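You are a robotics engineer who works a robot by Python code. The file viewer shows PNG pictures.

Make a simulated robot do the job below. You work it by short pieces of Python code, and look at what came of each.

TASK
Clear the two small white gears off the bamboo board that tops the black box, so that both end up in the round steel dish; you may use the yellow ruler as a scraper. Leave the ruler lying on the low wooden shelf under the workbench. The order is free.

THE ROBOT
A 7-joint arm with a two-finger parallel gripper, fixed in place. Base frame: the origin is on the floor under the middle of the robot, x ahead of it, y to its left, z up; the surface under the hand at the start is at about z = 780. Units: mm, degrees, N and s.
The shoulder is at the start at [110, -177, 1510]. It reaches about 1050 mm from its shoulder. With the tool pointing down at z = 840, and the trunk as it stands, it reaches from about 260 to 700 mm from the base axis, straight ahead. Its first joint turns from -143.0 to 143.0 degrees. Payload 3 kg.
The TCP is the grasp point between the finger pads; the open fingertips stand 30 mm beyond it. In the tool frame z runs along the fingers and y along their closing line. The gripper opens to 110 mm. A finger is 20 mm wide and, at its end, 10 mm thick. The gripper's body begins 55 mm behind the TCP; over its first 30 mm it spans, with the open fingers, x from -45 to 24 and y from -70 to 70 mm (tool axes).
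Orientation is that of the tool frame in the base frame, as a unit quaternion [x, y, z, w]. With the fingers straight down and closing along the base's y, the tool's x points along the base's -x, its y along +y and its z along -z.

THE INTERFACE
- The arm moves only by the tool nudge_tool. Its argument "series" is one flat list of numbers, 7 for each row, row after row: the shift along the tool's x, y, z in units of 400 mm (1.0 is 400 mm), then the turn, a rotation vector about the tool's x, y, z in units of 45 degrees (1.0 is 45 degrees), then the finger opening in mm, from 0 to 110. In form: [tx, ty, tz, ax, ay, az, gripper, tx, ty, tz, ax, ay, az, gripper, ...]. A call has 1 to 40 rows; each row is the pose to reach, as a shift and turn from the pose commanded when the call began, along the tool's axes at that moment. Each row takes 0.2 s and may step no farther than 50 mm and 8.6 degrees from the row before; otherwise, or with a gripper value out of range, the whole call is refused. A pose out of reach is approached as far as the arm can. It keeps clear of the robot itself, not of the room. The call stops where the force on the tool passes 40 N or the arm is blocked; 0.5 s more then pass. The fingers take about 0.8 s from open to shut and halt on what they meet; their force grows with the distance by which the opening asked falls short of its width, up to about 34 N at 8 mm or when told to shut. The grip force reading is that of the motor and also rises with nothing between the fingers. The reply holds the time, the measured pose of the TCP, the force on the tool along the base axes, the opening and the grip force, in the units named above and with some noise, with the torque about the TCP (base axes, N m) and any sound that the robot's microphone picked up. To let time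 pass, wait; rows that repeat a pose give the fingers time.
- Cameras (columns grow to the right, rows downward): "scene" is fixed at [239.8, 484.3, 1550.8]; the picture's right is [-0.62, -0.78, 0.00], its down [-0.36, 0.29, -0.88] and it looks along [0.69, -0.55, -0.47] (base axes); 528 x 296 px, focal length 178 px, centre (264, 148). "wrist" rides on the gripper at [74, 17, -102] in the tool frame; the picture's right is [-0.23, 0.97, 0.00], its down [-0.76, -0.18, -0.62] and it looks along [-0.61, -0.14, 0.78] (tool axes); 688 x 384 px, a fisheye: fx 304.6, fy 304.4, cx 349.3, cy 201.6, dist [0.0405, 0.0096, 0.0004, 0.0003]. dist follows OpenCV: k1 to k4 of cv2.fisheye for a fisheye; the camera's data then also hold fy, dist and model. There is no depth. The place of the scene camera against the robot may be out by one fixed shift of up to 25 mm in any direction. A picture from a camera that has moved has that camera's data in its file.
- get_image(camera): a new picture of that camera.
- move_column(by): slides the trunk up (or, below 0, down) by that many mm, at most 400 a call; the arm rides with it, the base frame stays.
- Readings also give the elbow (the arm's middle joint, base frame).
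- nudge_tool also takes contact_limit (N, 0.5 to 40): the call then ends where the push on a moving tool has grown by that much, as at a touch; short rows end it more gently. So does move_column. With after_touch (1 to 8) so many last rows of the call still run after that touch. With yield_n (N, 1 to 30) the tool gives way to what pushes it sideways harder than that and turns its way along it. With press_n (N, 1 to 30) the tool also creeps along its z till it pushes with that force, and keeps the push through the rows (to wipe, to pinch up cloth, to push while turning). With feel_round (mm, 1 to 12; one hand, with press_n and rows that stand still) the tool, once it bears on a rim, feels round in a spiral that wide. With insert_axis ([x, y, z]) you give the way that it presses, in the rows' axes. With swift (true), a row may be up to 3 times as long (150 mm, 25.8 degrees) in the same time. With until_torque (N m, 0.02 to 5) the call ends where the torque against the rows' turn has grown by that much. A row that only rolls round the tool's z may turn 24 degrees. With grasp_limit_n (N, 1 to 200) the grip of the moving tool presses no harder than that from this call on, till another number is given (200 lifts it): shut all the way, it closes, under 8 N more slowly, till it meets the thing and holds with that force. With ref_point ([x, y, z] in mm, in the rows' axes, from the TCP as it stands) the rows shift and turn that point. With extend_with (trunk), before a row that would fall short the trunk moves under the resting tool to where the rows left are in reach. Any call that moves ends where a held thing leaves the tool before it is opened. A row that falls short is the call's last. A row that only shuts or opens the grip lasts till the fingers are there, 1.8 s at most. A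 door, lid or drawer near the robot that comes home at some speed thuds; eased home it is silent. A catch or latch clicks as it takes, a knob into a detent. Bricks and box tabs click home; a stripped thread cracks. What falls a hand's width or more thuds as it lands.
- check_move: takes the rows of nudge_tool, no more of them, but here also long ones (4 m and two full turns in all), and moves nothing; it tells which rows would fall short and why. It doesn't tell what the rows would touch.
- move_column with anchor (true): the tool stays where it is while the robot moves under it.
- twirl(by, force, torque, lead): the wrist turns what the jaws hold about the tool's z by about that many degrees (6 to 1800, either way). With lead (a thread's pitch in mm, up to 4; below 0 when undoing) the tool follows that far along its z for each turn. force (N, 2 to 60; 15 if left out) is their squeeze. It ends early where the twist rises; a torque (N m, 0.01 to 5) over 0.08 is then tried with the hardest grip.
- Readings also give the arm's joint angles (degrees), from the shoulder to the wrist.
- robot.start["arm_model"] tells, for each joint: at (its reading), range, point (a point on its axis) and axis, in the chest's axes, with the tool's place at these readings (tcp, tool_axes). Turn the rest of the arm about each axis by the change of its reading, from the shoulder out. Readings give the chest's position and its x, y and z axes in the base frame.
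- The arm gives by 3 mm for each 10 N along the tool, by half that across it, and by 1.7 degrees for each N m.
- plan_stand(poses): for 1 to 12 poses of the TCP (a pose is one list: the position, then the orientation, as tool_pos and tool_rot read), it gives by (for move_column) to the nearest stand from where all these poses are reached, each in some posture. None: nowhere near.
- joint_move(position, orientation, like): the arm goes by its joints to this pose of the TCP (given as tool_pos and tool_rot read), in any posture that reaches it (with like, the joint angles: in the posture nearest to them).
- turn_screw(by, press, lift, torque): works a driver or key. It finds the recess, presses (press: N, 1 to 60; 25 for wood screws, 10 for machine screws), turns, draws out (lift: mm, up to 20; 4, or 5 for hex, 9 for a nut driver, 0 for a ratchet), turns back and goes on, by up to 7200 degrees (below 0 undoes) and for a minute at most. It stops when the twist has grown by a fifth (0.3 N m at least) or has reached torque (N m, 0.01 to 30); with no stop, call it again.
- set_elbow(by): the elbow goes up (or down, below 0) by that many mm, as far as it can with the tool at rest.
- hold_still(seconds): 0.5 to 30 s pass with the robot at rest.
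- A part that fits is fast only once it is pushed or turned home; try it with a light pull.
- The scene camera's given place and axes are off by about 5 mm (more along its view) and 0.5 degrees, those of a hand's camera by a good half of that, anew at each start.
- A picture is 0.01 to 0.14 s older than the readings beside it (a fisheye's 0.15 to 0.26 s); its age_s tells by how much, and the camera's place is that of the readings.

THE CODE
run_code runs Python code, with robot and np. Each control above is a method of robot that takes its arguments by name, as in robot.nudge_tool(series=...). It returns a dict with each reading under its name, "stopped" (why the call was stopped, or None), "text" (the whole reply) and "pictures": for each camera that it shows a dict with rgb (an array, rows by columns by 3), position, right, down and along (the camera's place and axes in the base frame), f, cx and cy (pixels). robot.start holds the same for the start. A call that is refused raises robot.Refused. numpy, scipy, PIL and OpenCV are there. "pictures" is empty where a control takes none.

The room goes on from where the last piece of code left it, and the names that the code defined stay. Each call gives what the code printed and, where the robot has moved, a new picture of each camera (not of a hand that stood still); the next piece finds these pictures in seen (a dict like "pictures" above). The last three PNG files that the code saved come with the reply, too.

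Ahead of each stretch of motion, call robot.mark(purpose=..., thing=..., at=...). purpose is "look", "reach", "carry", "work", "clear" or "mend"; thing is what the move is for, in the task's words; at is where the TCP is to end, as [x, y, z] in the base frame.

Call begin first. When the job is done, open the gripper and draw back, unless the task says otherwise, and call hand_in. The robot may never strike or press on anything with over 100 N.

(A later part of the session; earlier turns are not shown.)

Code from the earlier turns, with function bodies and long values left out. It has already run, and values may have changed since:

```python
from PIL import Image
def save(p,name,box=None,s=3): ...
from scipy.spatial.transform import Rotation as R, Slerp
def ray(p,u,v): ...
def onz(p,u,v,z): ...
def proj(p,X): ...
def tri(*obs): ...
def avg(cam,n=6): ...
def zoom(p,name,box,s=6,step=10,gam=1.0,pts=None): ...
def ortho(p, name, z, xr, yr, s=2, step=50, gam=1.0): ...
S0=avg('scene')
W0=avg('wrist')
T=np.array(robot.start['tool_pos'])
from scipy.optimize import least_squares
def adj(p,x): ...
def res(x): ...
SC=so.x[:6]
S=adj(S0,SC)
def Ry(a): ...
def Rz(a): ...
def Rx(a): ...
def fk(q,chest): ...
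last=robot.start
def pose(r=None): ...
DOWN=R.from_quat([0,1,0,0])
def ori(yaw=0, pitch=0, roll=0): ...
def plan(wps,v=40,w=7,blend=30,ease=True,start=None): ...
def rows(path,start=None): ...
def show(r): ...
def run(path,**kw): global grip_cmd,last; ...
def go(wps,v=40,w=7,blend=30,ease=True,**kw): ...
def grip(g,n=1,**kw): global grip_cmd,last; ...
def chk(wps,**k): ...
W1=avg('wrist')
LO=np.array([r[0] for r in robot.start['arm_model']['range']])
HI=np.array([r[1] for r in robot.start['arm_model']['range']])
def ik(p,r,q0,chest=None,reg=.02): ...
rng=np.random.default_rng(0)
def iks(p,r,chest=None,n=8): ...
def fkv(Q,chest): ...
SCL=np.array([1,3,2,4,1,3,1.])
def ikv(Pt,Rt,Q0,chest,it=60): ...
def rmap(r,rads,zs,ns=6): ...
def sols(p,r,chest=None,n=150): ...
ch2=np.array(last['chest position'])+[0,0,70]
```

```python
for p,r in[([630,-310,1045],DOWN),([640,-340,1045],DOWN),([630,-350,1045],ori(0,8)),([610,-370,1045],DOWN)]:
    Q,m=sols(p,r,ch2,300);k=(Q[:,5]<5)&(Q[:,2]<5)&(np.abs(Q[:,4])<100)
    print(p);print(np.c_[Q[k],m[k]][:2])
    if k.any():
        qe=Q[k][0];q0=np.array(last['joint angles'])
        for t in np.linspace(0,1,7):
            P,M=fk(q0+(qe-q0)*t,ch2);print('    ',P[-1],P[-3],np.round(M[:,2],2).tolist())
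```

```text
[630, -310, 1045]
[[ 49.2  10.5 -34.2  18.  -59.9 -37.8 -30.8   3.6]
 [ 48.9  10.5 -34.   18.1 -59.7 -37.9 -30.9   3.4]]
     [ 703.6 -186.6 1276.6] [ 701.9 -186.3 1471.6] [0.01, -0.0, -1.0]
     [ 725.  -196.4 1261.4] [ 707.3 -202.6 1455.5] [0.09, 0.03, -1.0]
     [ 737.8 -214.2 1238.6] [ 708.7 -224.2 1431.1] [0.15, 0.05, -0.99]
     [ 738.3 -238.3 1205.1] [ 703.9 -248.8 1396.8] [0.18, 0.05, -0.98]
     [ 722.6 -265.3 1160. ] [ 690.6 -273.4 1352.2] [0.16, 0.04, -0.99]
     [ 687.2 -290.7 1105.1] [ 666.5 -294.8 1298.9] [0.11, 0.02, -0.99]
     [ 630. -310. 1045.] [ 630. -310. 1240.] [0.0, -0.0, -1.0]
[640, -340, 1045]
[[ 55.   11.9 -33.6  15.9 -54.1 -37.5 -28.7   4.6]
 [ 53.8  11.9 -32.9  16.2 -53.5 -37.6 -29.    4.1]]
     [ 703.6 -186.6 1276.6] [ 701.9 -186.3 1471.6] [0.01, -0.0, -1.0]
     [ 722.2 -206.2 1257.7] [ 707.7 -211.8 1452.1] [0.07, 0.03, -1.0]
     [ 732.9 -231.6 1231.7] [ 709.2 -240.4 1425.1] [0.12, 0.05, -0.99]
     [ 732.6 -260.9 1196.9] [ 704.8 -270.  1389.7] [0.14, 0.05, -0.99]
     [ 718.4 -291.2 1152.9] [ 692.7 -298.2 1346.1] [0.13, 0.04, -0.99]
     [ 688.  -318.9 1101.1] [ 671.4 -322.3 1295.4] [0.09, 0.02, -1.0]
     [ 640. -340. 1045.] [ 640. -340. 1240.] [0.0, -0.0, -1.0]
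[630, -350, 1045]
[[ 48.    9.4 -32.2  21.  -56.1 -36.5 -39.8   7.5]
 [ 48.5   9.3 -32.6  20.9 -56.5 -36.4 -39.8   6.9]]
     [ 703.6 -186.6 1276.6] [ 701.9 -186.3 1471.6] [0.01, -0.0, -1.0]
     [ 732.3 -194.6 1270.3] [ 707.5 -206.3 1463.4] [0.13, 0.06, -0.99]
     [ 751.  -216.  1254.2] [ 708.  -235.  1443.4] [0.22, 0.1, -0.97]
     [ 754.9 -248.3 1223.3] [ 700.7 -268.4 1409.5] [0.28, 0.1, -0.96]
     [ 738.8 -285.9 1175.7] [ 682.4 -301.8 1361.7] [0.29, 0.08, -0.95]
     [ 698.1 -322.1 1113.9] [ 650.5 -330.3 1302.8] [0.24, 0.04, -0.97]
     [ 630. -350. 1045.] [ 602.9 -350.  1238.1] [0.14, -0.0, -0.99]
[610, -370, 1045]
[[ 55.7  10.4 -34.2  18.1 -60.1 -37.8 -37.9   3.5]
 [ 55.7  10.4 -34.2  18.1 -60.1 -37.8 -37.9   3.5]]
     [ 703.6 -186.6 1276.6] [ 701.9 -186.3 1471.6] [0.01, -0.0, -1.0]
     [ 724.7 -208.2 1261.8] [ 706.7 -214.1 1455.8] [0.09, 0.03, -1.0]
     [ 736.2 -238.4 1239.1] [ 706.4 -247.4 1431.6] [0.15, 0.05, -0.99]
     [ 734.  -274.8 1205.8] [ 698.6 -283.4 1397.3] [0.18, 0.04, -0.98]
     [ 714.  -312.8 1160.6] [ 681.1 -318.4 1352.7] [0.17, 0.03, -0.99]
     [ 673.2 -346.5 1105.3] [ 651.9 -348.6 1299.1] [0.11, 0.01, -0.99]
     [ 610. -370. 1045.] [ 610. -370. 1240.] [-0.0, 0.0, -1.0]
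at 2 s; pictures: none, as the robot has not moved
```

```python
def jm(p,r,like):
    global last
    last=robot.joint_move(position=[float(x) for x in p],orientation=[float(x) for x in r.as_quat()],like=[float(x) for x in like]); show(last); return last
def col(by,**kw):
    global last
    last=robot.move_column(by=by,**kw); show(last); return last
def safe(wps,v=40,w=7,blend=30,ease=True,**kw):
    path=plan(wps,v,w,blend,ease); t=robot.check_move(series=rows(path))['text']
    if 'every row is in reach' not in t: print('NOT RUN:',t); return None
    return run(path,**kw)
p=[635,-295,1030]
Q,m=sols(p,DOWN,ch2,400);k=(Q[:,5]<5)&(Q[:,2]<5)&(np.abs(Q[:,4])<100);print(Q[k][0],m[k][0])
robot.mark(purpose='reach',thing='near small white gear',at=p)
col(70)
jm(p,DOWN,Q[k][0])
W2=avg('wrist');S2=adj(avg('scene'),SC)
zoom(W2,'a.png',(0,0,688,384),2,40)
chk([([650,-400,1045],DOWN,80),([655,-482,1045],DOWN,70),([655,-482,1000],DOWN,70)])
```

```text
[ 47.8  10.3 -33.3  17.5 -57.8 -37.2 -28.2] 5.399956875906156
{'stopped': None, 'time_s': 3.0, 'tool_pos': [704.9, -188.0, 1273.8], 'tool_rot': [0.0, 1.0, 0.0, 0.0], 'contact_force': [-0.2, 0.8, 0.3], 'moment': [0.0, 0.01, -0.02], 'opening': 100.0, 'gripper_force': 0.0, 'joint angles': [56.9, 31.7, -36.7, 6.7, 5.4, -39.3, 19.0], 'elbow': [497.3, -252.5, 1473.8], 'chest position': [2.2, -3.0, 1497.4]}
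{'stopped': None, 'time_s': 7.6, 'tool_pos': [635.2, -294.8, 1029.7], 'tool_rot': [0.002, 1.0, 0.001, 0.001], 'contact_force': [-0.5, -0.1, 0.0], 'moment': [-0.01, 0.02, 0.04], 'opening': 100.0, 'gripper_force': 0.1, 'joint angles': [43.3, 10.5, -31.1, 19.0, -55.6, -38.0, -29.3], 'elbow': [443.4, -186.0, 1245.7], 'chest position': [2.2, -2.4, 1495.4]}
every row is in reach
at 8 s; pictures: scene, wrist, a.png
```

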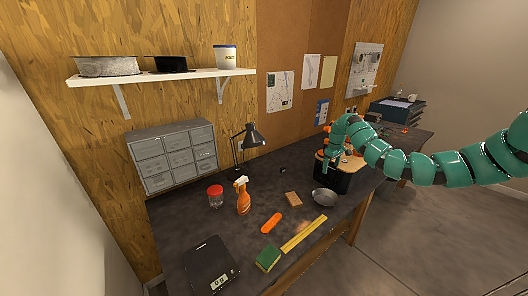

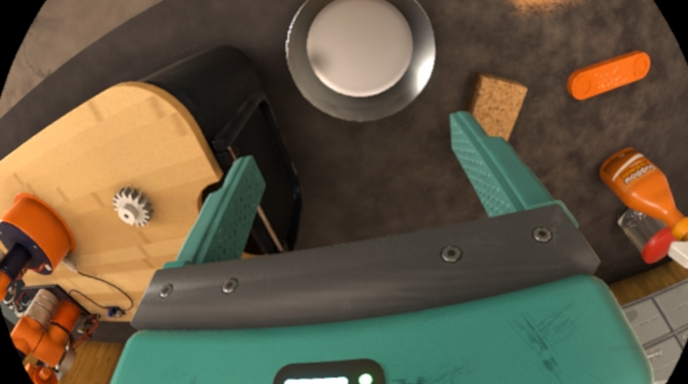

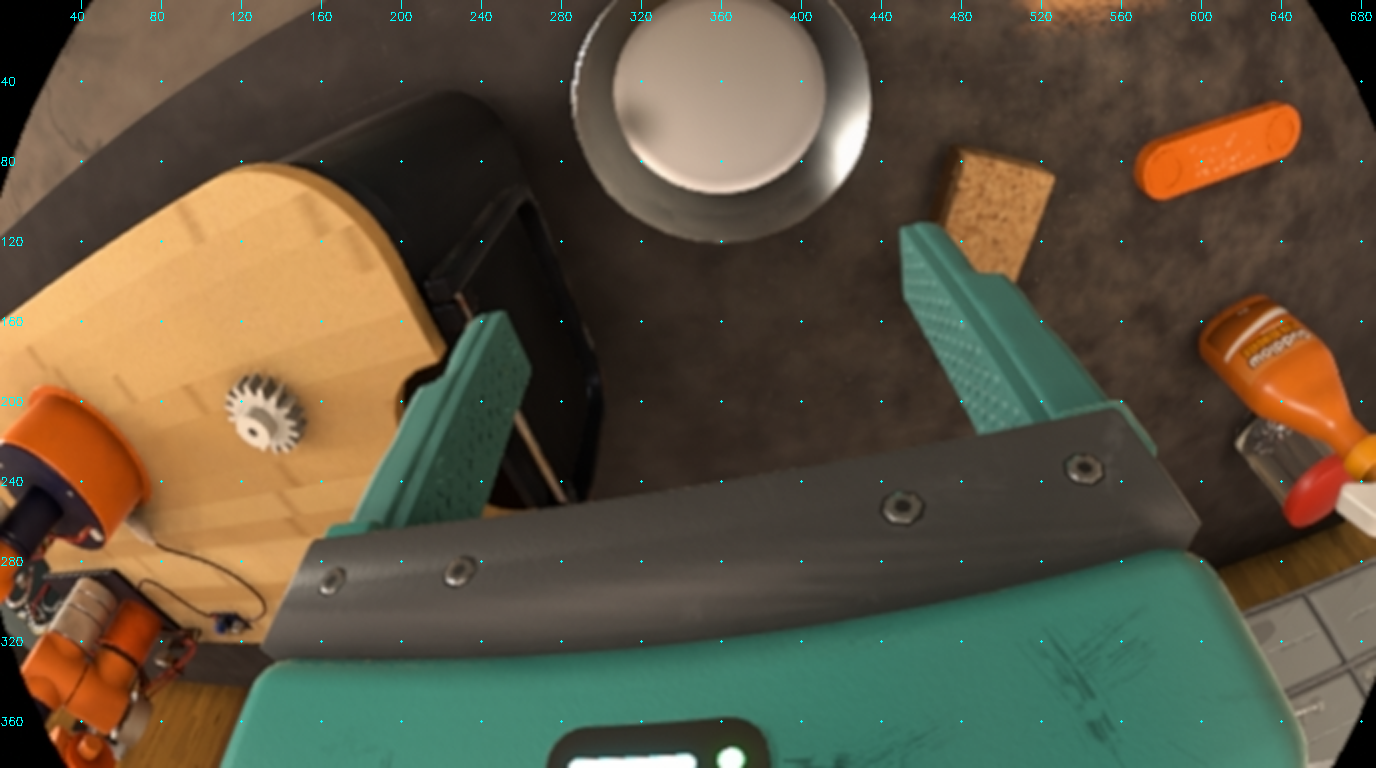

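```python
zoom(W2,'a.png',(40,80,240,330),5,10)
print('hub',tri((W0,67,88.3),(W1,114.7,99),(W2,126,215.7)))
print('mark',tri((W0,58,29),(W1,105,34),(W2,95,112)))
print('mark2',tri((W0,79,128),(W1,124.5,145),(W2,145,263)))
print('white',tri((W0,20.5,137),(W1,56,149.5),(W2,46,267)))
print('servo',tri((W1,99.5,205),(W2,114,314)))
print('cork',tri((W1,365,16),(W2,479.5,75.5)),tri((W1,404.5,22),(W2,526.5,88.5)))
def circfit(obs,x0):
    def f(x):
        r=[]
        for p,uv in obs:
            for u in uv:
                X=onz(p,*u,x[2]); r.append((np.hypot(*(X[:2]-x[:2]))-x[3])/np.linalg.norm(X-p['position'])*300)
        return r
    s=least_squares(f,x0);return s.x,np.abs(s.fun).max()
print('rim',circfit([(W2,[(285,50),(362,120.5),(435,50),(310,100),(415,99),(300,4),(418,3)]),(W1,[(225,5),(275,52.5),(323.5,8),(240,38)]),(W0,[(173,2),(217,41.5),(262,2)])],[620,-285,830,75]))
print('floor',circfit([(W2,[(306.5,46),(360,96),(411.5,45)]),(W1,[(243,7),(280,39),(315,5)]),(W0,[(193.5,2),(224,29.5),(256,2)])],[620,-285,795,55]))
```

```text
hub (array([ 654.4, -487.7,  977.3]), [0.8, 2.2, 1.6])
mark (array([ 572. , -472.4,  957.2]), [0.7, 1.8, 1.1])
mark2 (array([ 717.4, -521.9,  969.4]), [2.4, 2.5, 0.3])
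white (array([ 674.2, -629.5, 1002.1]), [1.4, 1.4, 0.5])
servo (array([ 797.8, -657.7,  976.2]), [0.0, 0.0])
cork (array([ 672.4, -156.1,  812.9]), [1.0, 1.0]) (array([ 692.4, -100. ,  819.8]), [0.6, 0.6])
rim (array([ 621.4, -279.7,  826.9,   74.5]), np.float64(2.5303548549202644))
floor (array([ 623. , -280.8,  790.5,   57.5]), np.float64(2.0907343187004996))
at 8 s; pictures: a.png
```

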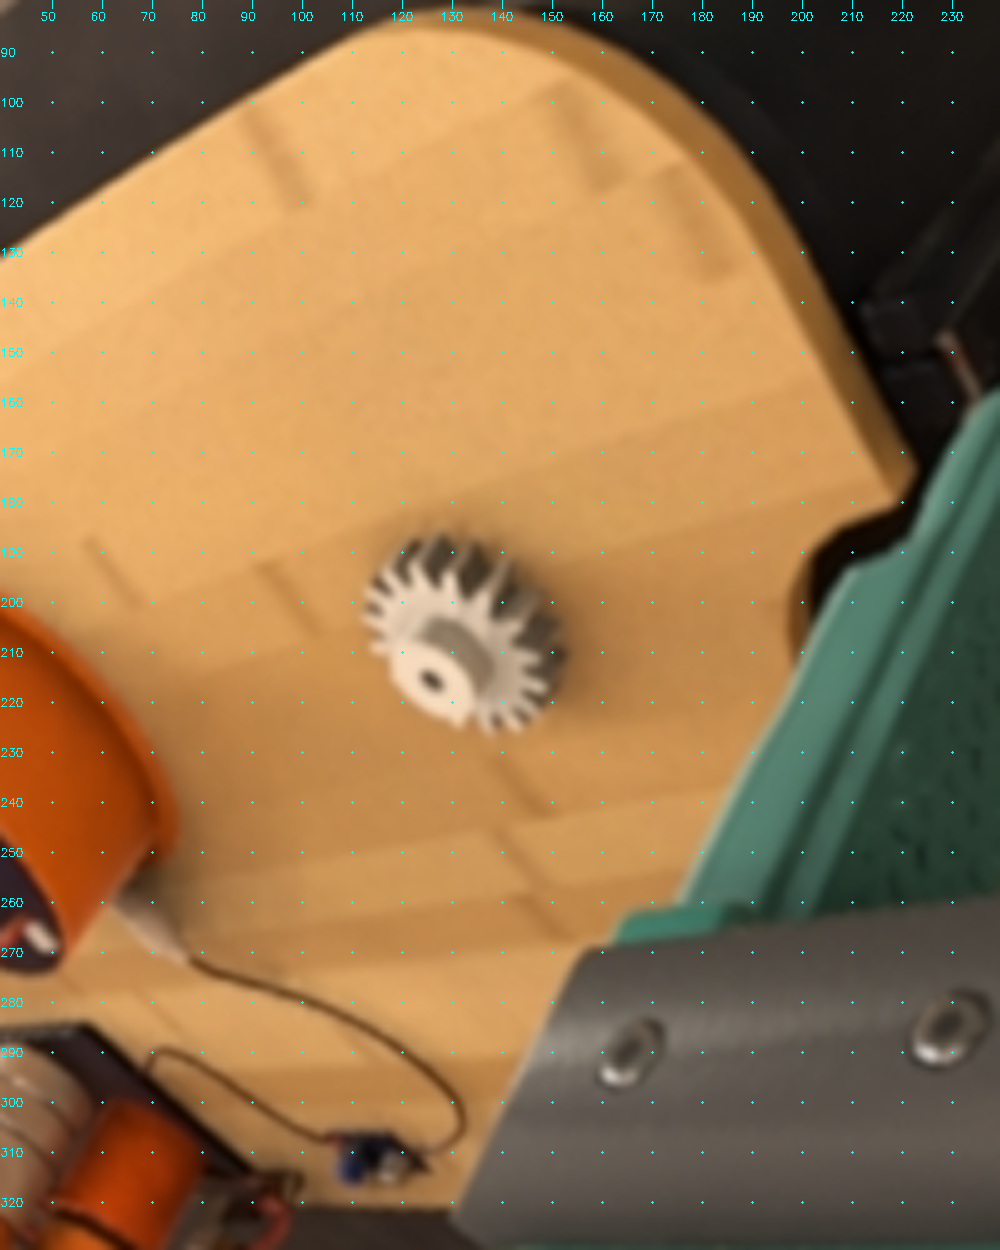

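```python
robot.mark(purpose='reach',thing='near small white gear',at=[654,-487,1030])
safe([([645,-390,1042],DOWN,80),([654,-487,1030],DOWN,64)])
W3=avg('wrist')
zoom(W3,'a.png',(0,0,688,384),2,40)
zoom(W3,'b.png',(250,70,450,220),6,10)
```

```text
{'stopped': None, 'time_s': 9.9, 'tool_pos': [656.4, -484.9, 1029.6], 'tool_rot': [-0.004, 1.0, 0.0, -0.003], 'contact_force': [-0.1, 0.1, 0.2], 'moment': [0.02, 0.01, 0.02], 'opening': 63.1, 'gripper_force': 0.0, 'joint angles': [65.4, 20.9, -24.7, 6.7, -20.7, -32.7, -22.6], 'elbow': [456.3, -401.1, 1292.3], 'chest position': [3.1, -2.4, 1494.8]}
  > joints allow a turn about the tool's z of: [200.0, -150.0]
at 10 s; pictures: scene, wrist, a.png, b.png
```

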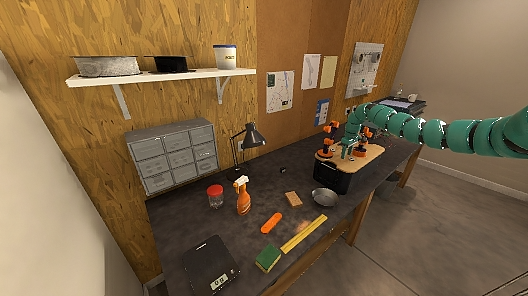

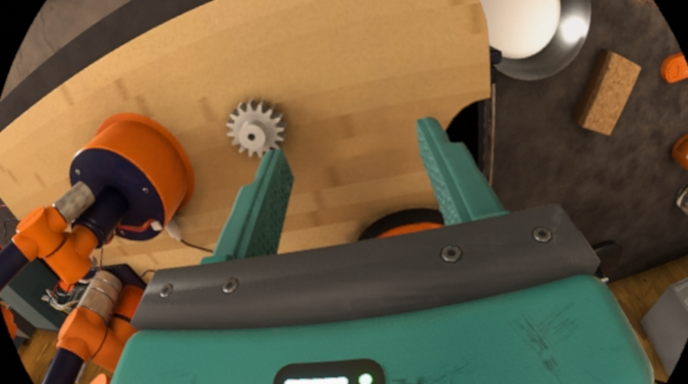

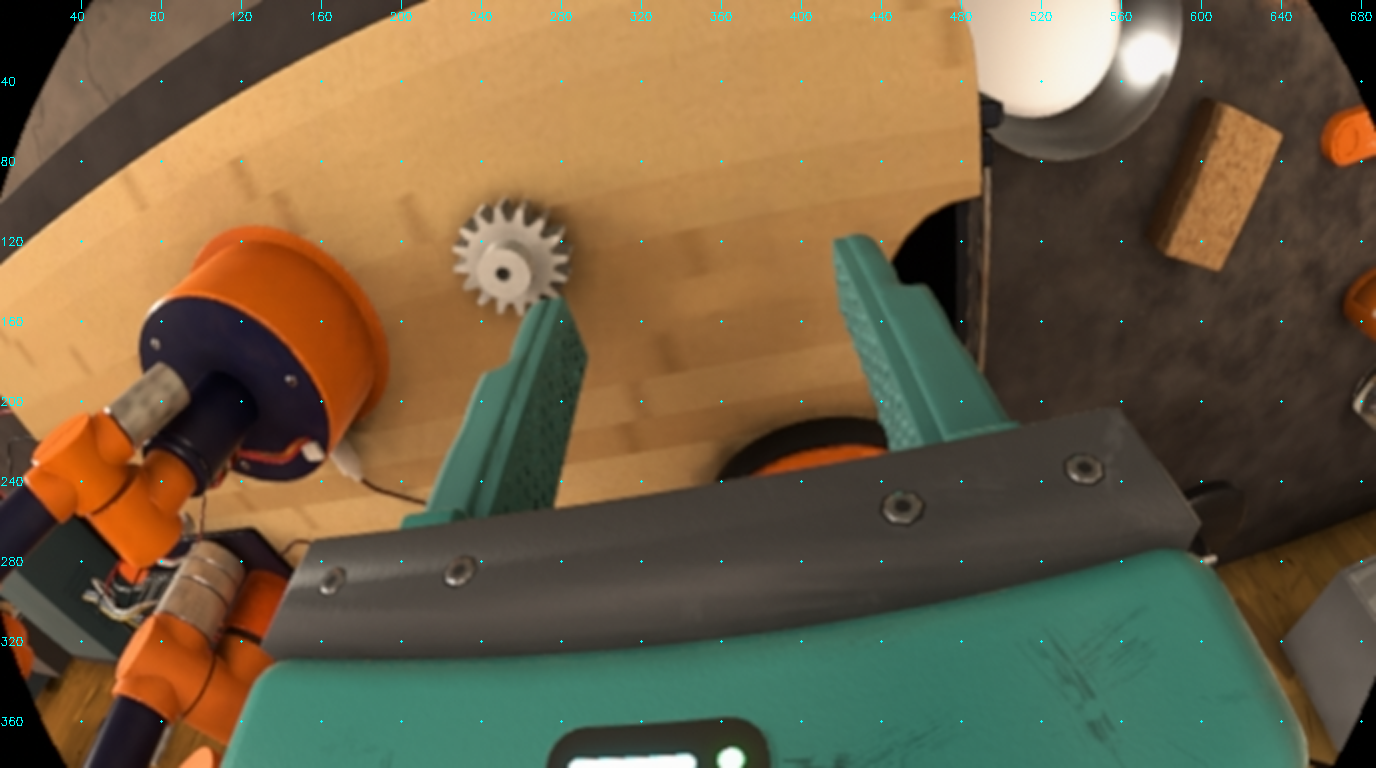

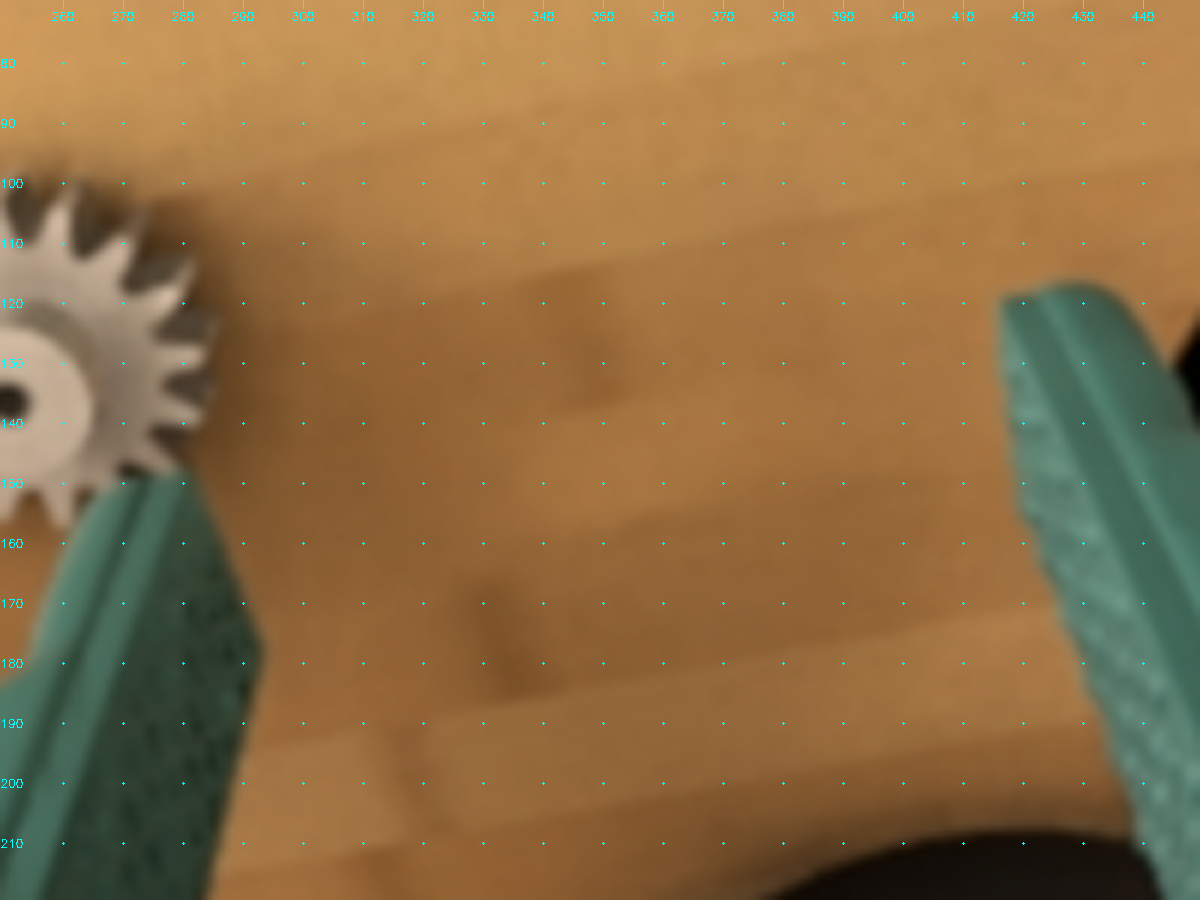

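```python
print({k:v for k,v in W3.items() if k!='rgb'})
print(onz(W3,251,136.5,977),tri((W2,126,215.7),(W3,251,136.5)))
print('white',tri((W0,20.5,137),(W1,56,149.5),(W2,47.5,267),(W3,156,225)),tri((W2,47.5,267),(W3,156,225)))
print('notch',tri((W2,219,180.5),(W3,489,96.5)))
print('cork',tri((W1,404.5,22),(W2,526.5,88.5),(W3,640,67)))
ims=[ortho(w,None,960,(540,820),(-700,-360),2,50,0.9) for w in(W0,W1,W2,W3)]
Image.fromarray(np.vstack([np.hstack(ims[:2]),np.hstack(ims[2:])])).save('a.png')
S3=adj(avg('scene'),SC);zoom(S3,'b.png',(300,100,400,215),8)
```

```text
{'position': array([ 582.9, -468.1, 1132.6]), 'right': array([ 0.2,  1. , -0. ]), 'down': array([ 0.8, -0.2,  0.6]), 'along': array([ 0.6, -0.1, -0.8]), 'f': 304.6, 'cx': 349.3, 'cy': 201.6, 'fy': 304.4, 'dist': array([0., 0., 0., 0.]), 'model': 'fisheye', 'age_s': 0.238}
[ 643.2 -540.4  977. ] (array([ 679.7, -568.4,  914.2]), [11.6, 11.6])
white (array([ 673.7, -622.1, 1004.7]), [1.8, 2.8, 0.7, 2.5]) (array([ 671.5, -616.6, 1006.1]), [0.1, 0.1])
notch (array([ 655. , -396.5,  959.7]), [0.3, 0.3])
cork (array([695.5, -97.3, 809. ]), [1.8, 3.3, 2.2])
at 10 s; pictures: a.png, b.png
```

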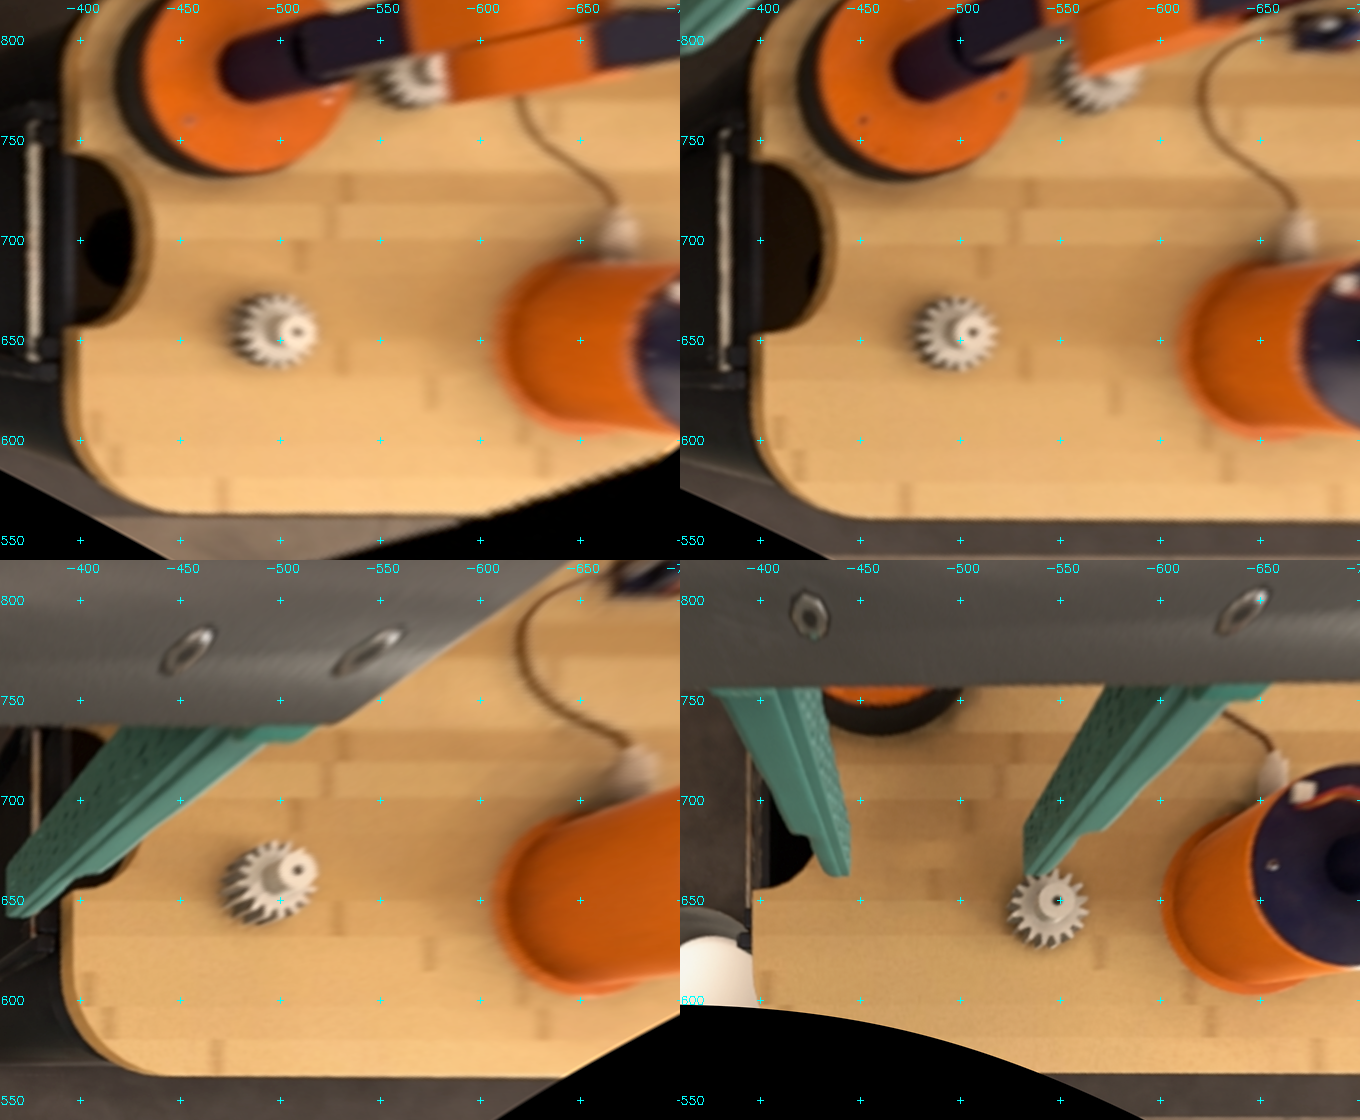

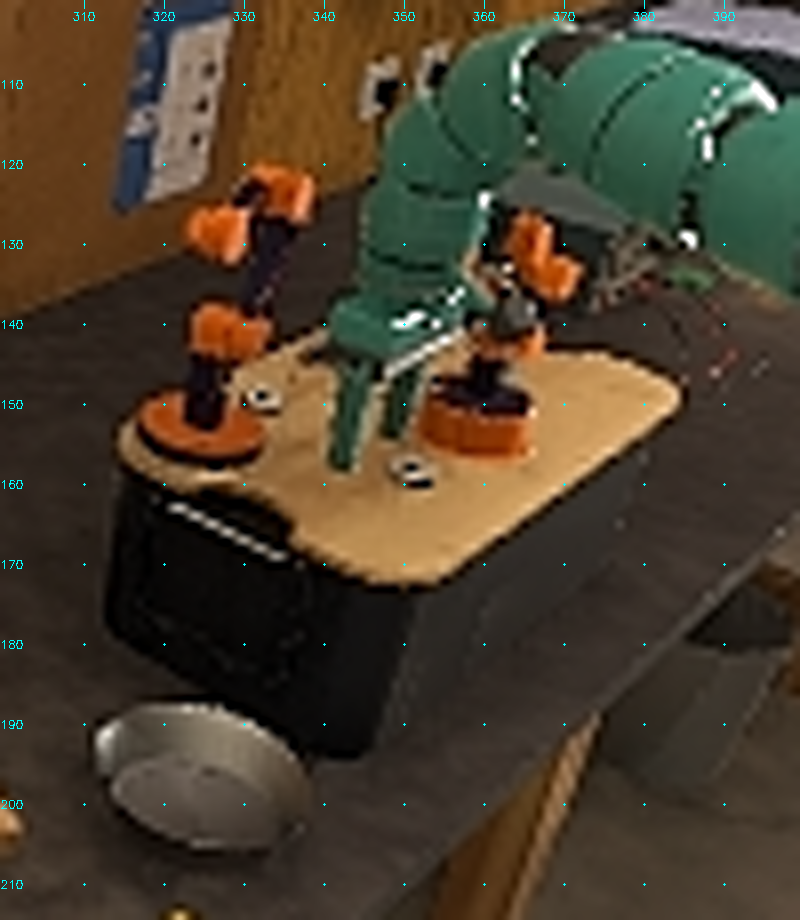

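```python
def totool(p,r=None):
    p0,r0=pose(r);q=dict(p);q['position']=r0.inv().apply(p['position']-p0)
    for k in('right','down','along'):q[k]=r0.inv().apply(p[k])
    return q
def onax(p,u,v,ax,val):
    o,d=ray(p,u,v);return o+d*(val-o[ax])/d[ax]
WT=totool(W3);print(WT['position'])
print('L',onax(WT,280.5,148,1,-31.6),onax(WT,293.5,178,1,-31.6),'R',onax(WT,416,119,1,31.6),onax(WT,419,156,1,31.6))
for z in(25,30,35,40,50): print(z,[onax(WT,*u,2,z) for u in[(280.5,148),(293.5,178),(416,119),(419,156)]])
print('bar',[onax(WT,*u,0,24) for u in[(155,270),(558,204),(131,323),(599,261)]])
print('finger step',[onax(WT,*u,0,10) for u in[(240,187),(462,143),(212,255),(503,211)]])
print('arm2 joint',tri((W1,12,137),(W3,38,209)),tri((W1,16,166),(W3,66,284)),tri((W1,20,135),(W3,72,200)))
print('arm2 screw',tri((W1,26.5,126),(W3,76.5,171)),tri((W1,46,155.5),(W3,122,232)))
print('arm2 joint',tri((S,363,141.5),(W3,52,243)))
zoom(W3,'a.png',(0,90,300,384),4,20)
```

```text
[  74.    17.4 -102.6]
L [ 13.2 -31.6  27.7] [ -6.  -31.6  28.7] R [24.5 31.6  3.6] [ 4.7 31.6  8.9]
25 [array([ 14.4, -30.6,  25. ]), array([ -3.7, -30.2,  25. ]), array([14.5, 34.5, 25. ]), array([-5.3, 33.7, 25. ])]
30 [array([ 12.1, -32.5,  30. ]), array([ -6.7, -32.1,  30. ]), array([12.2, 35.1, 30. ]), array([-8.4, 34.3, 30. ])]
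35 [array([  9.8, -34.4,  35. ]), array([ -9.8, -33.9,  35. ]), array([ 9.9, 35.8, 35. ]), array([-11.5,  34.9,  35. ])]
40 [array([  7.4, -36.2,  40. ]), array([-12.8, -35.8,  40. ]), array([ 7.5, 36.5, 40. ]), array([-14.7,  35.6,  40. ])]
50 [array([  2.7, -40. ,  50. ]), array([-18.9, -39.5,  50. ]), array([ 2.9, 37.8, 50. ]), array([-20.9,  36.8,  50. ])]
bar [array([ 24. , -54. , -53.9]), array([ 24. ,  56.8, -54. ]), array([ 24. , -53.2, -72.4]), array([ 24. ,  57.1, -72.2])]
finger step [array([ 10. , -48.4,   4.8]), array([10. , 49.5,  4.4]), array([ 10. , -47.5, -36.2]), array([ 10. ,  49.6, -38.4])]
arm2 joint (array([ 618.7, -652.8, 1042.5]), [1.3, 1.3]) (array([ 655.2, -642.6, 1066.9]), [0.3, 0.3]) (array([ 623.6, -629.8, 1038.4]), [2.5, 2.5])
arm2 screw (array([ 617.6, -648.1, 1011.2]), [1.6, 1.6]) (array([ 672.1, -653.8, 1006.8]), [1.5, 1.5])
arm2 joint (array([ 586.8, -484.1, 1128.8]), [3.0, 3.0])
at 10 s; pictures: a.png
```

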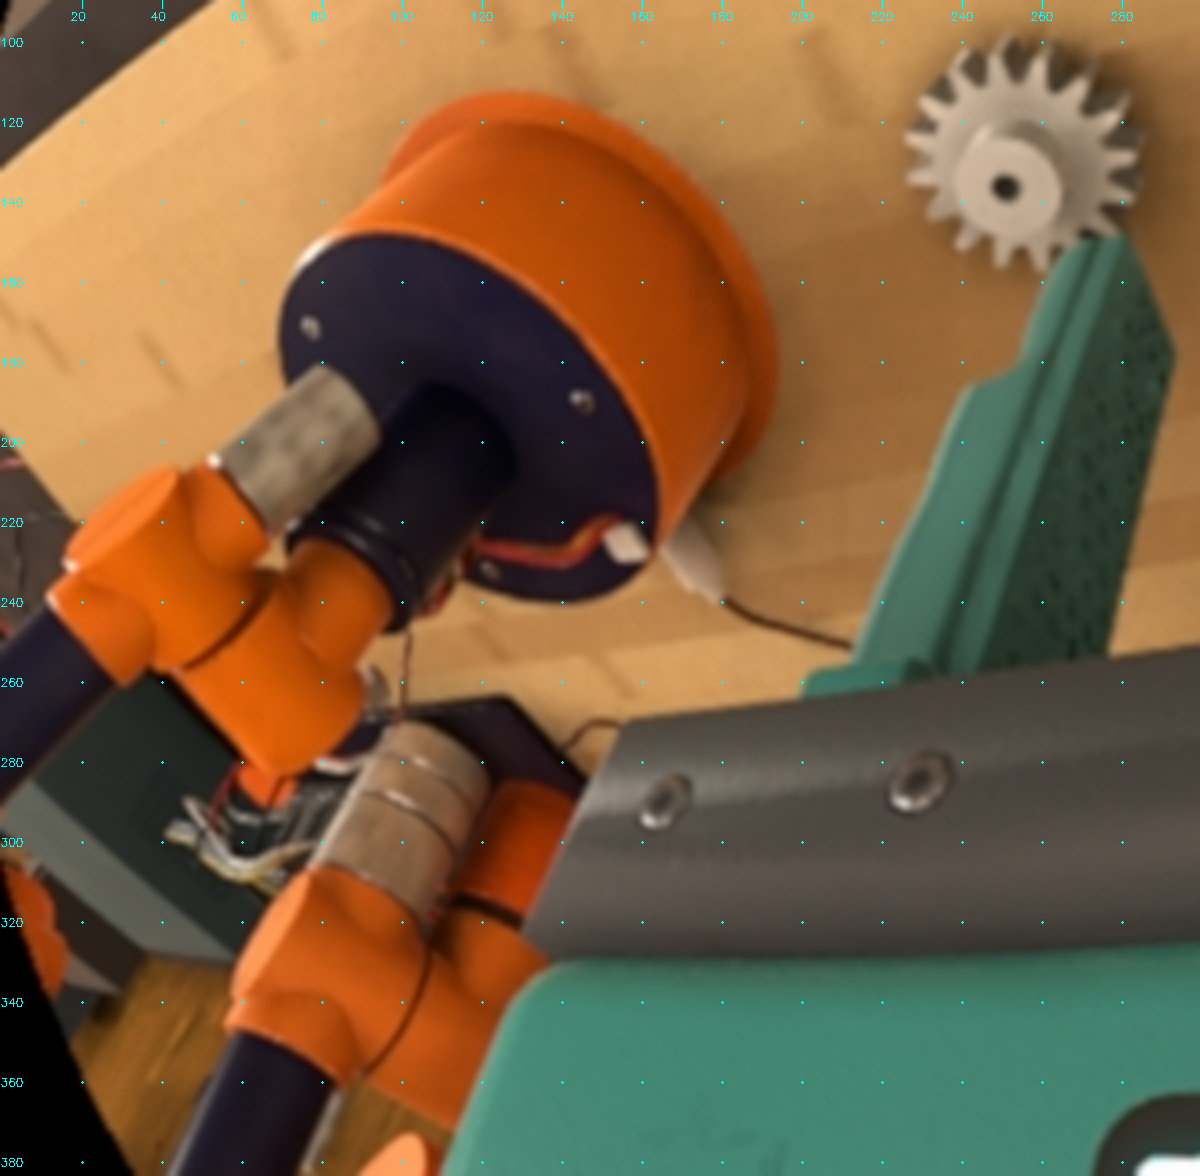

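```python
POSES={'W0':robot.start}
Wt={'W0':W0,'W1':W1,'W2':W2,'W3':W3}
def adjw(p,x):
    B=np.array([p['right'],p['down'],p['along']]).T
    return adj(p,np.r_[B@x[:3],B@x[3:6]])
obs=[{'S':(344.3,159.6),'W0':(67,88.3),'W1':(114.7,99),'W2':(126,215.5)},
{'S':(293.6,190.3),'W0':(301.5,66),'W1':(356.5,80.5),'W3':(582,127)},
{'S':(284.2,192.6),'W0':(338,69.5),'W1':(393,85.5),'W3':(609.5,134.5)},
{'S':(302.3,202.5),'W1':(365,16),'W2':(479.5,75.5),'W3':(609,51)},
{'S':(292,206),'W1':(404.5,22),'W2':(526.5,88.5),'W3':(640,67)},
{'S':(200.5,246),'W0':(605,29.3),'W1':(632.5,53)},
{'S':(214.6,189.3),'W0':(550,154)},
{'S':(282.8,170),'W0':(281,175.5),'W1':(325,188)},
{'S':(236.7,168.8),'W0':(426,225.5)},
{'W0':(20.5,137),'W1':(56,149.5),'W2':(47.5,267),'W3':(156,225)},
{'W0':(58,29),'W1':(105,34),'W2':(95,111.5)},
{'W1':(124,122),'W2':(144,237),'W3':(334,175.5)},
{'W1':(98,95),'W2':(97.5,200),'W3':(206,108)},
{'W0':(37,88),'W1':(75,95),'W2':(62,194),'W3':(122,89)},
{'W2':(219,180.5),'W3':(489,96.5)},
{'S':(351,157.7),'W3':(251,136.3)},
{'S':(234.3,184),'W0':(576,104),'W1':(617,131)}]
def bundle():
    def cams(x):
        C={k:adjw(w,x[6:12]) for k,w in Wt.items()};C['S']=adj(S0,x[:6]);return C
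    def res(x):
        C=cams(x);r=[]
        for i,o in enumerate(obs):
            for k,u in o.items(): r+=list((proj(C[k],x[12+3*i:15+3*i])-u)/(.5 if k=='S' else 1.))
        r+=list((proj(C['S'],T+[0,59,-30])-[282.2,144.2])/.5)+list((proj(C['S'],T+[0,-59,-30])-[299.8,137.6])/.5)
        wt=adjw(WT,x[6:12]);F=np.array([onax(wt,*u,2,30) for u in[(280.5,148),(293.5,178),(416,119),(419,156)]]).mean(0);r+=list(F[:2]/.8)
        return np.r_[r,x[:3]/15,x[3:6]/.5,x[6:9]/3,x[9:12]/.3]
    C=cams(np.zeros(12));x0=np.r_[np.zeros(12),np.concatenate([tri(*[(C[k],*u) for k,u in o.items()])[0] for o in obs])]
    s=least_squares(res,x0,loss='soft_l1');return s.x,cams(s.x),s
X,C,s=bundle();print(np.round(X[:12],2).tolist(),s.cost);print(X[12:].reshape(-1,3));SC=X[:6];WC=X[6:12];S=C['S']
print('end2',tri((S,366,128),(C['W3'],8,325)))
for u in[(366,141.5),(369,134),(366,127),(361,135)]: print(u,[onax(S,*u,0,xx) for xx in(610,622,645,660)])
print('link',[onax(C['W3'],*u,0,620) for u in[(22,250),(0,272)]])
print('edge thing',[onax(C['W3'],10,325,0,xx) for xx in(620,645,670)])
print('g2',tri((S,332.3,149),(C['W0'],85,167.5),(C['W1'],129,182)))
print('arm1 j1',tri((S,328,140),(C['W0'],80,185),(C['W1'],136,205)),'top',tri((S,335,122.5),(C['W0'],13,248),(C['W1'],70,278)),'end',tri((S,326.5,128),(C['W0'],52,233),(C['W1'],120,262)))
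zoom(S0,'a.png',(315,108,380,162),16,5,0.75)
```

```text
[-8.33, -1.08, 1.13, -0.1, 0.26, 0.05, -1.41, 1.0, 0.04, -0.46, 0.24, 0.45] 115.50638958735958
[[ 656.4 -487.5  976.6]
 [ 782.7 -188.8  809.4]
 [ 803.5 -130.8  808.3]
 [ 679.8 -153.9  804.7]
 [ 702.4  -92.5  806.6]
 [ 796.7  393.7  791.9]
 [ 999.1  220.6  887.5]
 [ 996.7 -305.8  788.1]
 [1179.   -21.4  824.9]
 [ 674.7 -621.8 1003.7]
 [ 574.  -472.5  955.7]
 [ 691.5 -504.   964.3]
 [ 645.4 -619.8  874.9]
 [ 607.6 -751.4  824.1]
 [ 657.1 -397.2  960.9]
 [ 644.6 -541.   978.3]
 [ 848.5  173.3  994.3]]
end2 (array([ 727.4, -887.2, 1064.5]), [6.2, 6.2])
(366, 141.5) [array([ 610. , -608.2, 1083.4]), array([ 622. , -642.8, 1068.5]), array([ 645. , -709.1, 1040.1]), array([ 660. , -752.4, 1021.5])]
(369, 134) [array([ 610. , -619.5, 1129.8]), array([ 622. , -654.5, 1116.4]), array([ 645. , -721.5, 1090.8]), array([ 660. , -765.2, 1074. ])]
(366, 127) [array([ 610. , -545.3, 1192. ]), array([ 622. , -577.9, 1180.6]), array([ 645. , -640.4, 1158.7]), array([ 660. , -681.1, 1144.4])]
(361, 135) [array([ 610. , -508.3, 1153.3]), array([ 622. , -539.8, 1140.6]), array([ 645. , -600. , 1116.4]), array([ 660. , -639.3, 1100.6])]
link [array([ 620. , -623.7, 1078.1]), array([ 620. , -631.1, 1090.4])]
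edge thing [array([ 620. , -579.1, 1114.6]), array([ 645. , -653.9, 1101.8]), array([ 670. , -728.6, 1089.1])]
g2 (array([ 776.5, -545.1,  981.6]), [1.9, 1.5, 3.3])
arm1 j1 (array([ 766.1, -448.5, 1077.8]), [3.3, 4.7, 4.5]) top (array([ 768. , -493.9, 1179.3]), [5.2, 3.2, 3.3]) end (array([ 773.9, -423.1, 1160.3]), [4.2, 2.9, 4.4])
at 10 s; pictures: a.png
```

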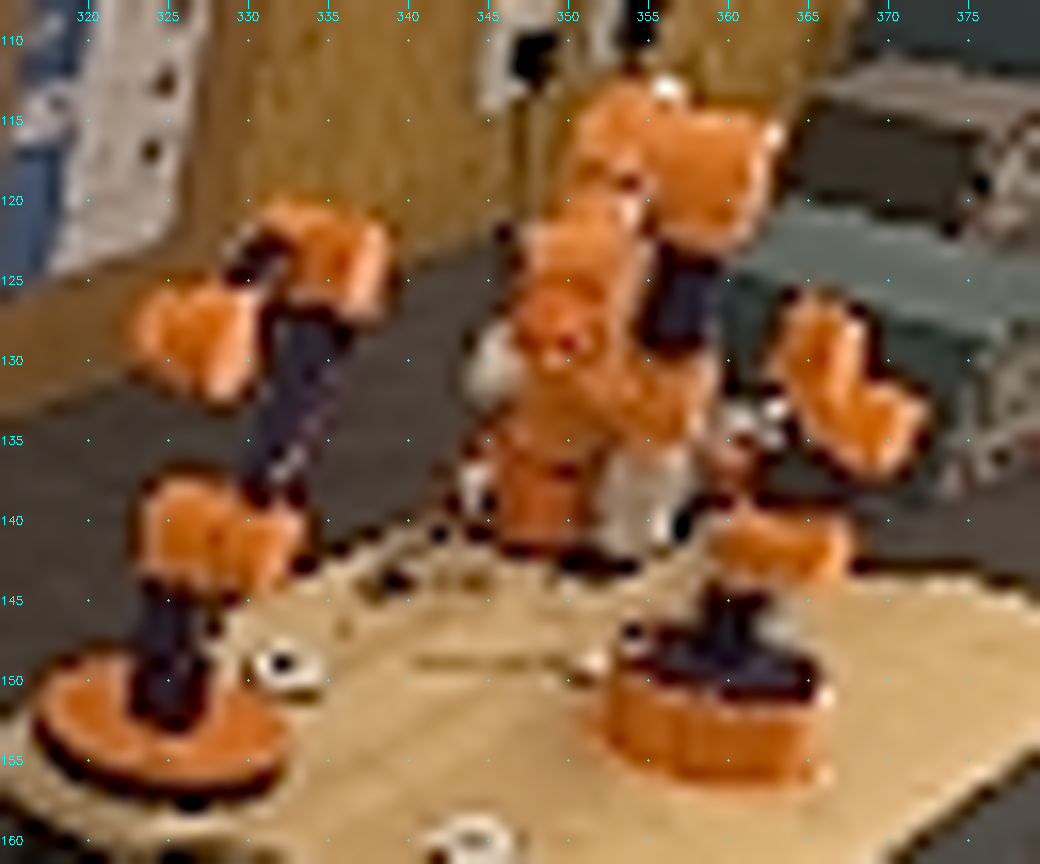

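```python
obs[12]={'W1':(98,95),'W2':(97.5,200)};obs[13]={'W0':(37,88),'W1':(75,95),'W2':(62,194),'W3':(206,108)}
X,C,s=bundle();print(np.round(X[:12],2).tolist(),s.cost);print(X[12:].reshape(-1,3));SC=X[:6];WC=X[6:12];S=C['S']
g1=onz(C['W3'],251,136.3,X[14]);print('g1',g1)
assert np.linalg.norm(g1-[644,-541,977])<6
robot.mark(purpose='mend',thing='near small white gear',at=[g1[0],g1[1],1020])
safe([([g1[0]+2,g1[1]+10,1036],DOWN,64),([g1[0],g1[1],1020],DOWN,64)],v=12,blend=8)
W4=avg('wrist');w=adjw(W4,WC)
zoom(W4,'a.png',(250,60,450,210),5,10,pts=proj(w,np.array([g1,pose()[0]*[1,1,0]+[0,0,g1[2]]])))
```

```text
[-8.94, -1.68, 2.58, -0.07, 0.38, 0.15, -2.01, 1.72, -0.16, -0.21, 0.47, 0.37] 27.18201001399379
[[ 656.6 -487.   976.4]
 [ 781.1 -187.3  809.8]
 [ 801.6 -129.2  809. ]
 [ 678.  -152.9  805.7]
 [ 700.4  -91.4  807.7]
 [ 792.9  394.7  794.3]
 [ 996.2  222.1  888.4]
 [ 994.2 -302.8  789.1]
 [1175.4  -18.9  825.7]
 [ 675.7 -622.6 1002.5]
 [ 574.3 -471.9  956.2]
 [ 692.  -503.9  963.4]
 [ 640.5 -522.8  964.9]
 [ 624.3 -569.9  961.4]
 [ 656.9 -396.8  960.9]
 [ 644.7 -541.1  978.1]
 [ 846.6  174.4  995.1]]
g1 [ 645.4 -541.8  976.4]
{'stopped': None, 'time_s': 11.7, 'tool_pos': [645.9, -545.1, 1019.5], 'tool_rot': [0.003, 1.0, -0.003, 0.0], 'contact_force': [0.2, 0.0, -0.1], 'moment': [0.0, -0.02, -0.02], 'opening': 63.1, 'gripper_force': 0.0, 'joint angles': [62.3, 23.3, -18.8, 4.4, -12.5, -30.3, -26.5], 'elbow': [452.6, -443.1, 1305.4], 'chest position': [3.2, -2.7, 1494.8]}
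  > joints allow a turn about the tool's z of: [200.0, -140.0]
at 12 s; pictures: scene, wrist, a.png
```

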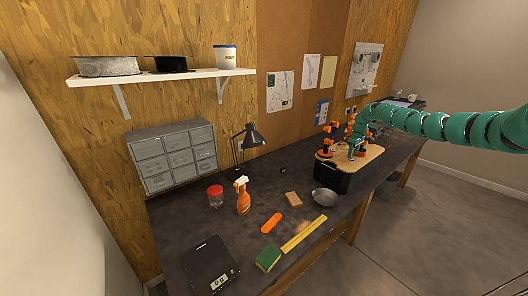

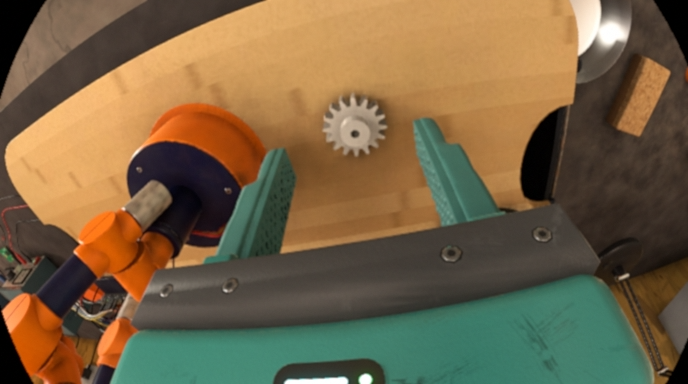

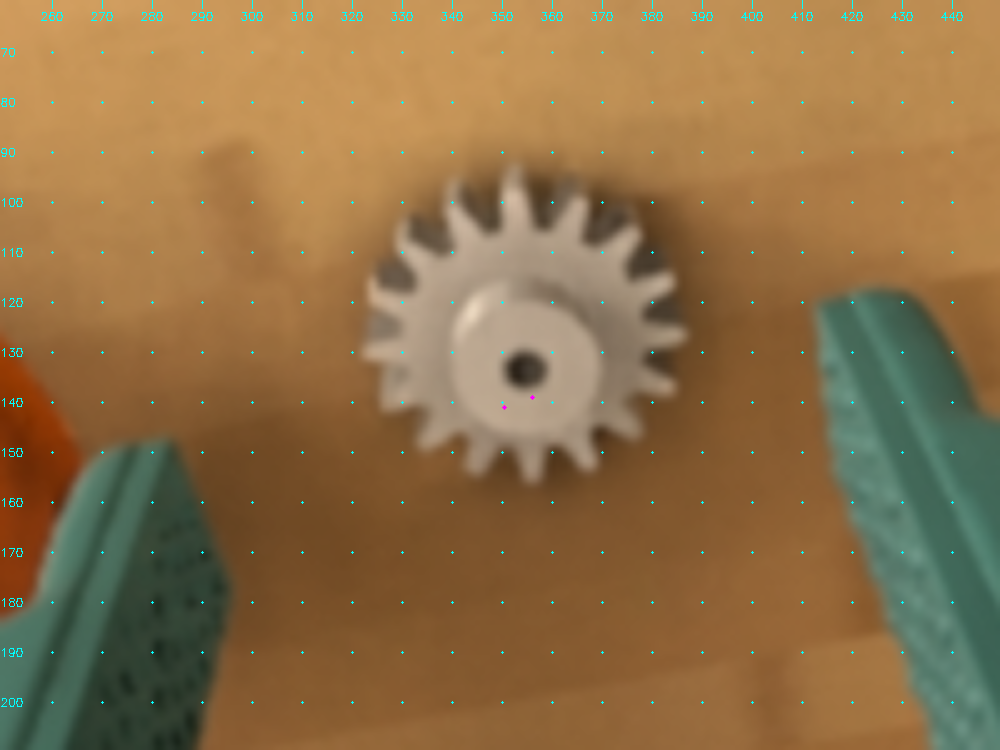

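```python
r=robot.get_image(camera='wrist');print(r['text']);print([k for k in r])
w=adjw(W4,WC);print(W4['position'])
print(onz(w,354.5,133.3,977),tri((w,354.5,133.3),(C['W3'],251,136.3)))
print('mark',tri((w,297.5,102),(C['W3'],206,108)),tri((w,297.5,102),(C['W3'],206,108),(C['W2'],62,194)))
print('teeth',[onz(w,*u,970) for u in[(322.5,130),(387,126.5),(352.3,95),(356,156.3)]])
print('arm2 top',tri((w,28,325),(S,369,134)))
zoom(W4,'a.png',(0,0,688,384),2,40)
```

```text
taken
['stopped', 'text', 'taken', 'pictures']
[ 570.4 -526.6 1123. ]
[ 641.6 -541.8  977. ] (array([ 644.9, -542.5,  973.5]), [1.5, 1.5])
mark (array([ 623.7, -570.5,  959.4]), [1.1, 1.1]) (array([ 623.4, -569.7,  961.5]), [1.3, 0.9, 0.5])
teeth [array([ 638.7, -559.2,  970. ]), array([ 644.9, -524. ,  970. ]), array([ 622.7, -538.5,  970. ]), array([ 659.7, -544.9,  970. ])]
arm2 top (array([ 655.4, -752.4, 1079. ]), [0.8, 0.8])
at 12 s; pictures: a.png
```

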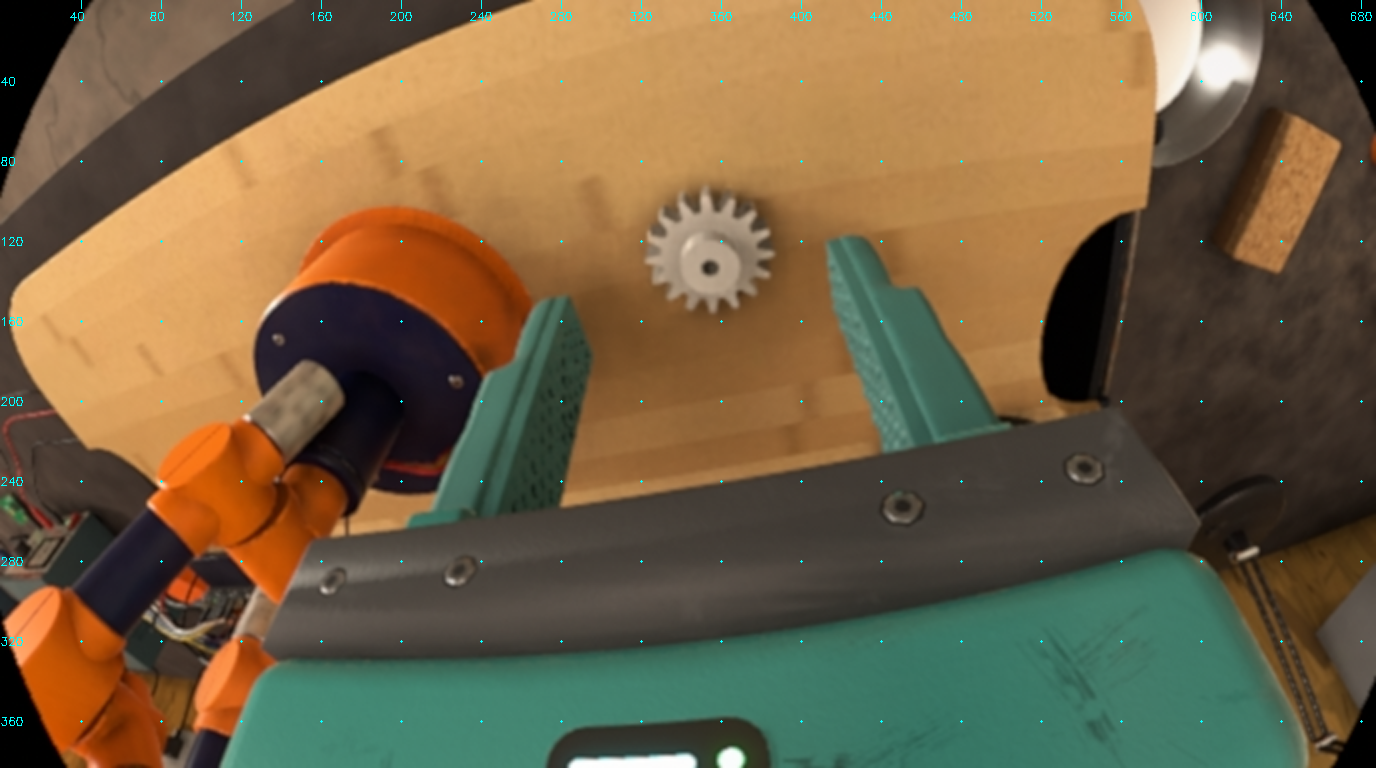

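```python
p0,r0=pose(robot.start)
MP=r0.inv().apply(W0['position']-p0); MR=r0.inv()*R.from_matrix(np.array([W0['right'],W0['down'],W0['along']]).T)
print(MP)
def pose(r=None):
    if r is not None: return np.array(r['tool_pos'],float),R.from_quat(r['tool_rot'])
    global _pc
    if _pc[0] is not last:
        robot.get_image(camera='wrist'); w=avg('wrist',2); rr=R.from_matrix(np.array([w['right'],w['down'],w['along']]).T)*MR.inv()
        _pc=(last,(w['position']-rr.apply(MP),rr))
    return _pc[1]
_pc=(None,None)
print(pose()[0],np.round(pose()[1].as_quat(),4).tolist())
robot.mark(purpose='reach',thing='near small white gear',at=[642.5,-542,993])
safe([([642.5,-542,993],DOWN,60)],v=8,contact_limit=4)
print(pose()[0])
```

```text
[  72.8   15.6 -101.8]
[ 642.9 -542.9 1021. ] [0.0026, 1.0, -0.0014, -0.0012]
{'stopped': None, 'time_s': 13.5, 'tool_pos': [642.9, -543.5, 995.1], 'tool_rot': [0.003, 1.0, 0.002, 0.003], 'contact_force': [0.1, 0.1, -0.3], 'moment': [-0.01, -0.02, 0.01], 'opening': 60.0, 'gripper_force': 0.1, 'joint angles': [59.9, 23.3, -16.8, 3.2, -10.7, -28.5, -26.9], 'elbow': [454.0, -444.9, 1291.8], 'chest position': [3.1, -2.6, 1494.8]}
  > joints allow a turn about the tool's z of: [210.0, -140.0]
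[ 641.5 -543.9  994.9]
at 14 s; pictures: scene, wrist
```

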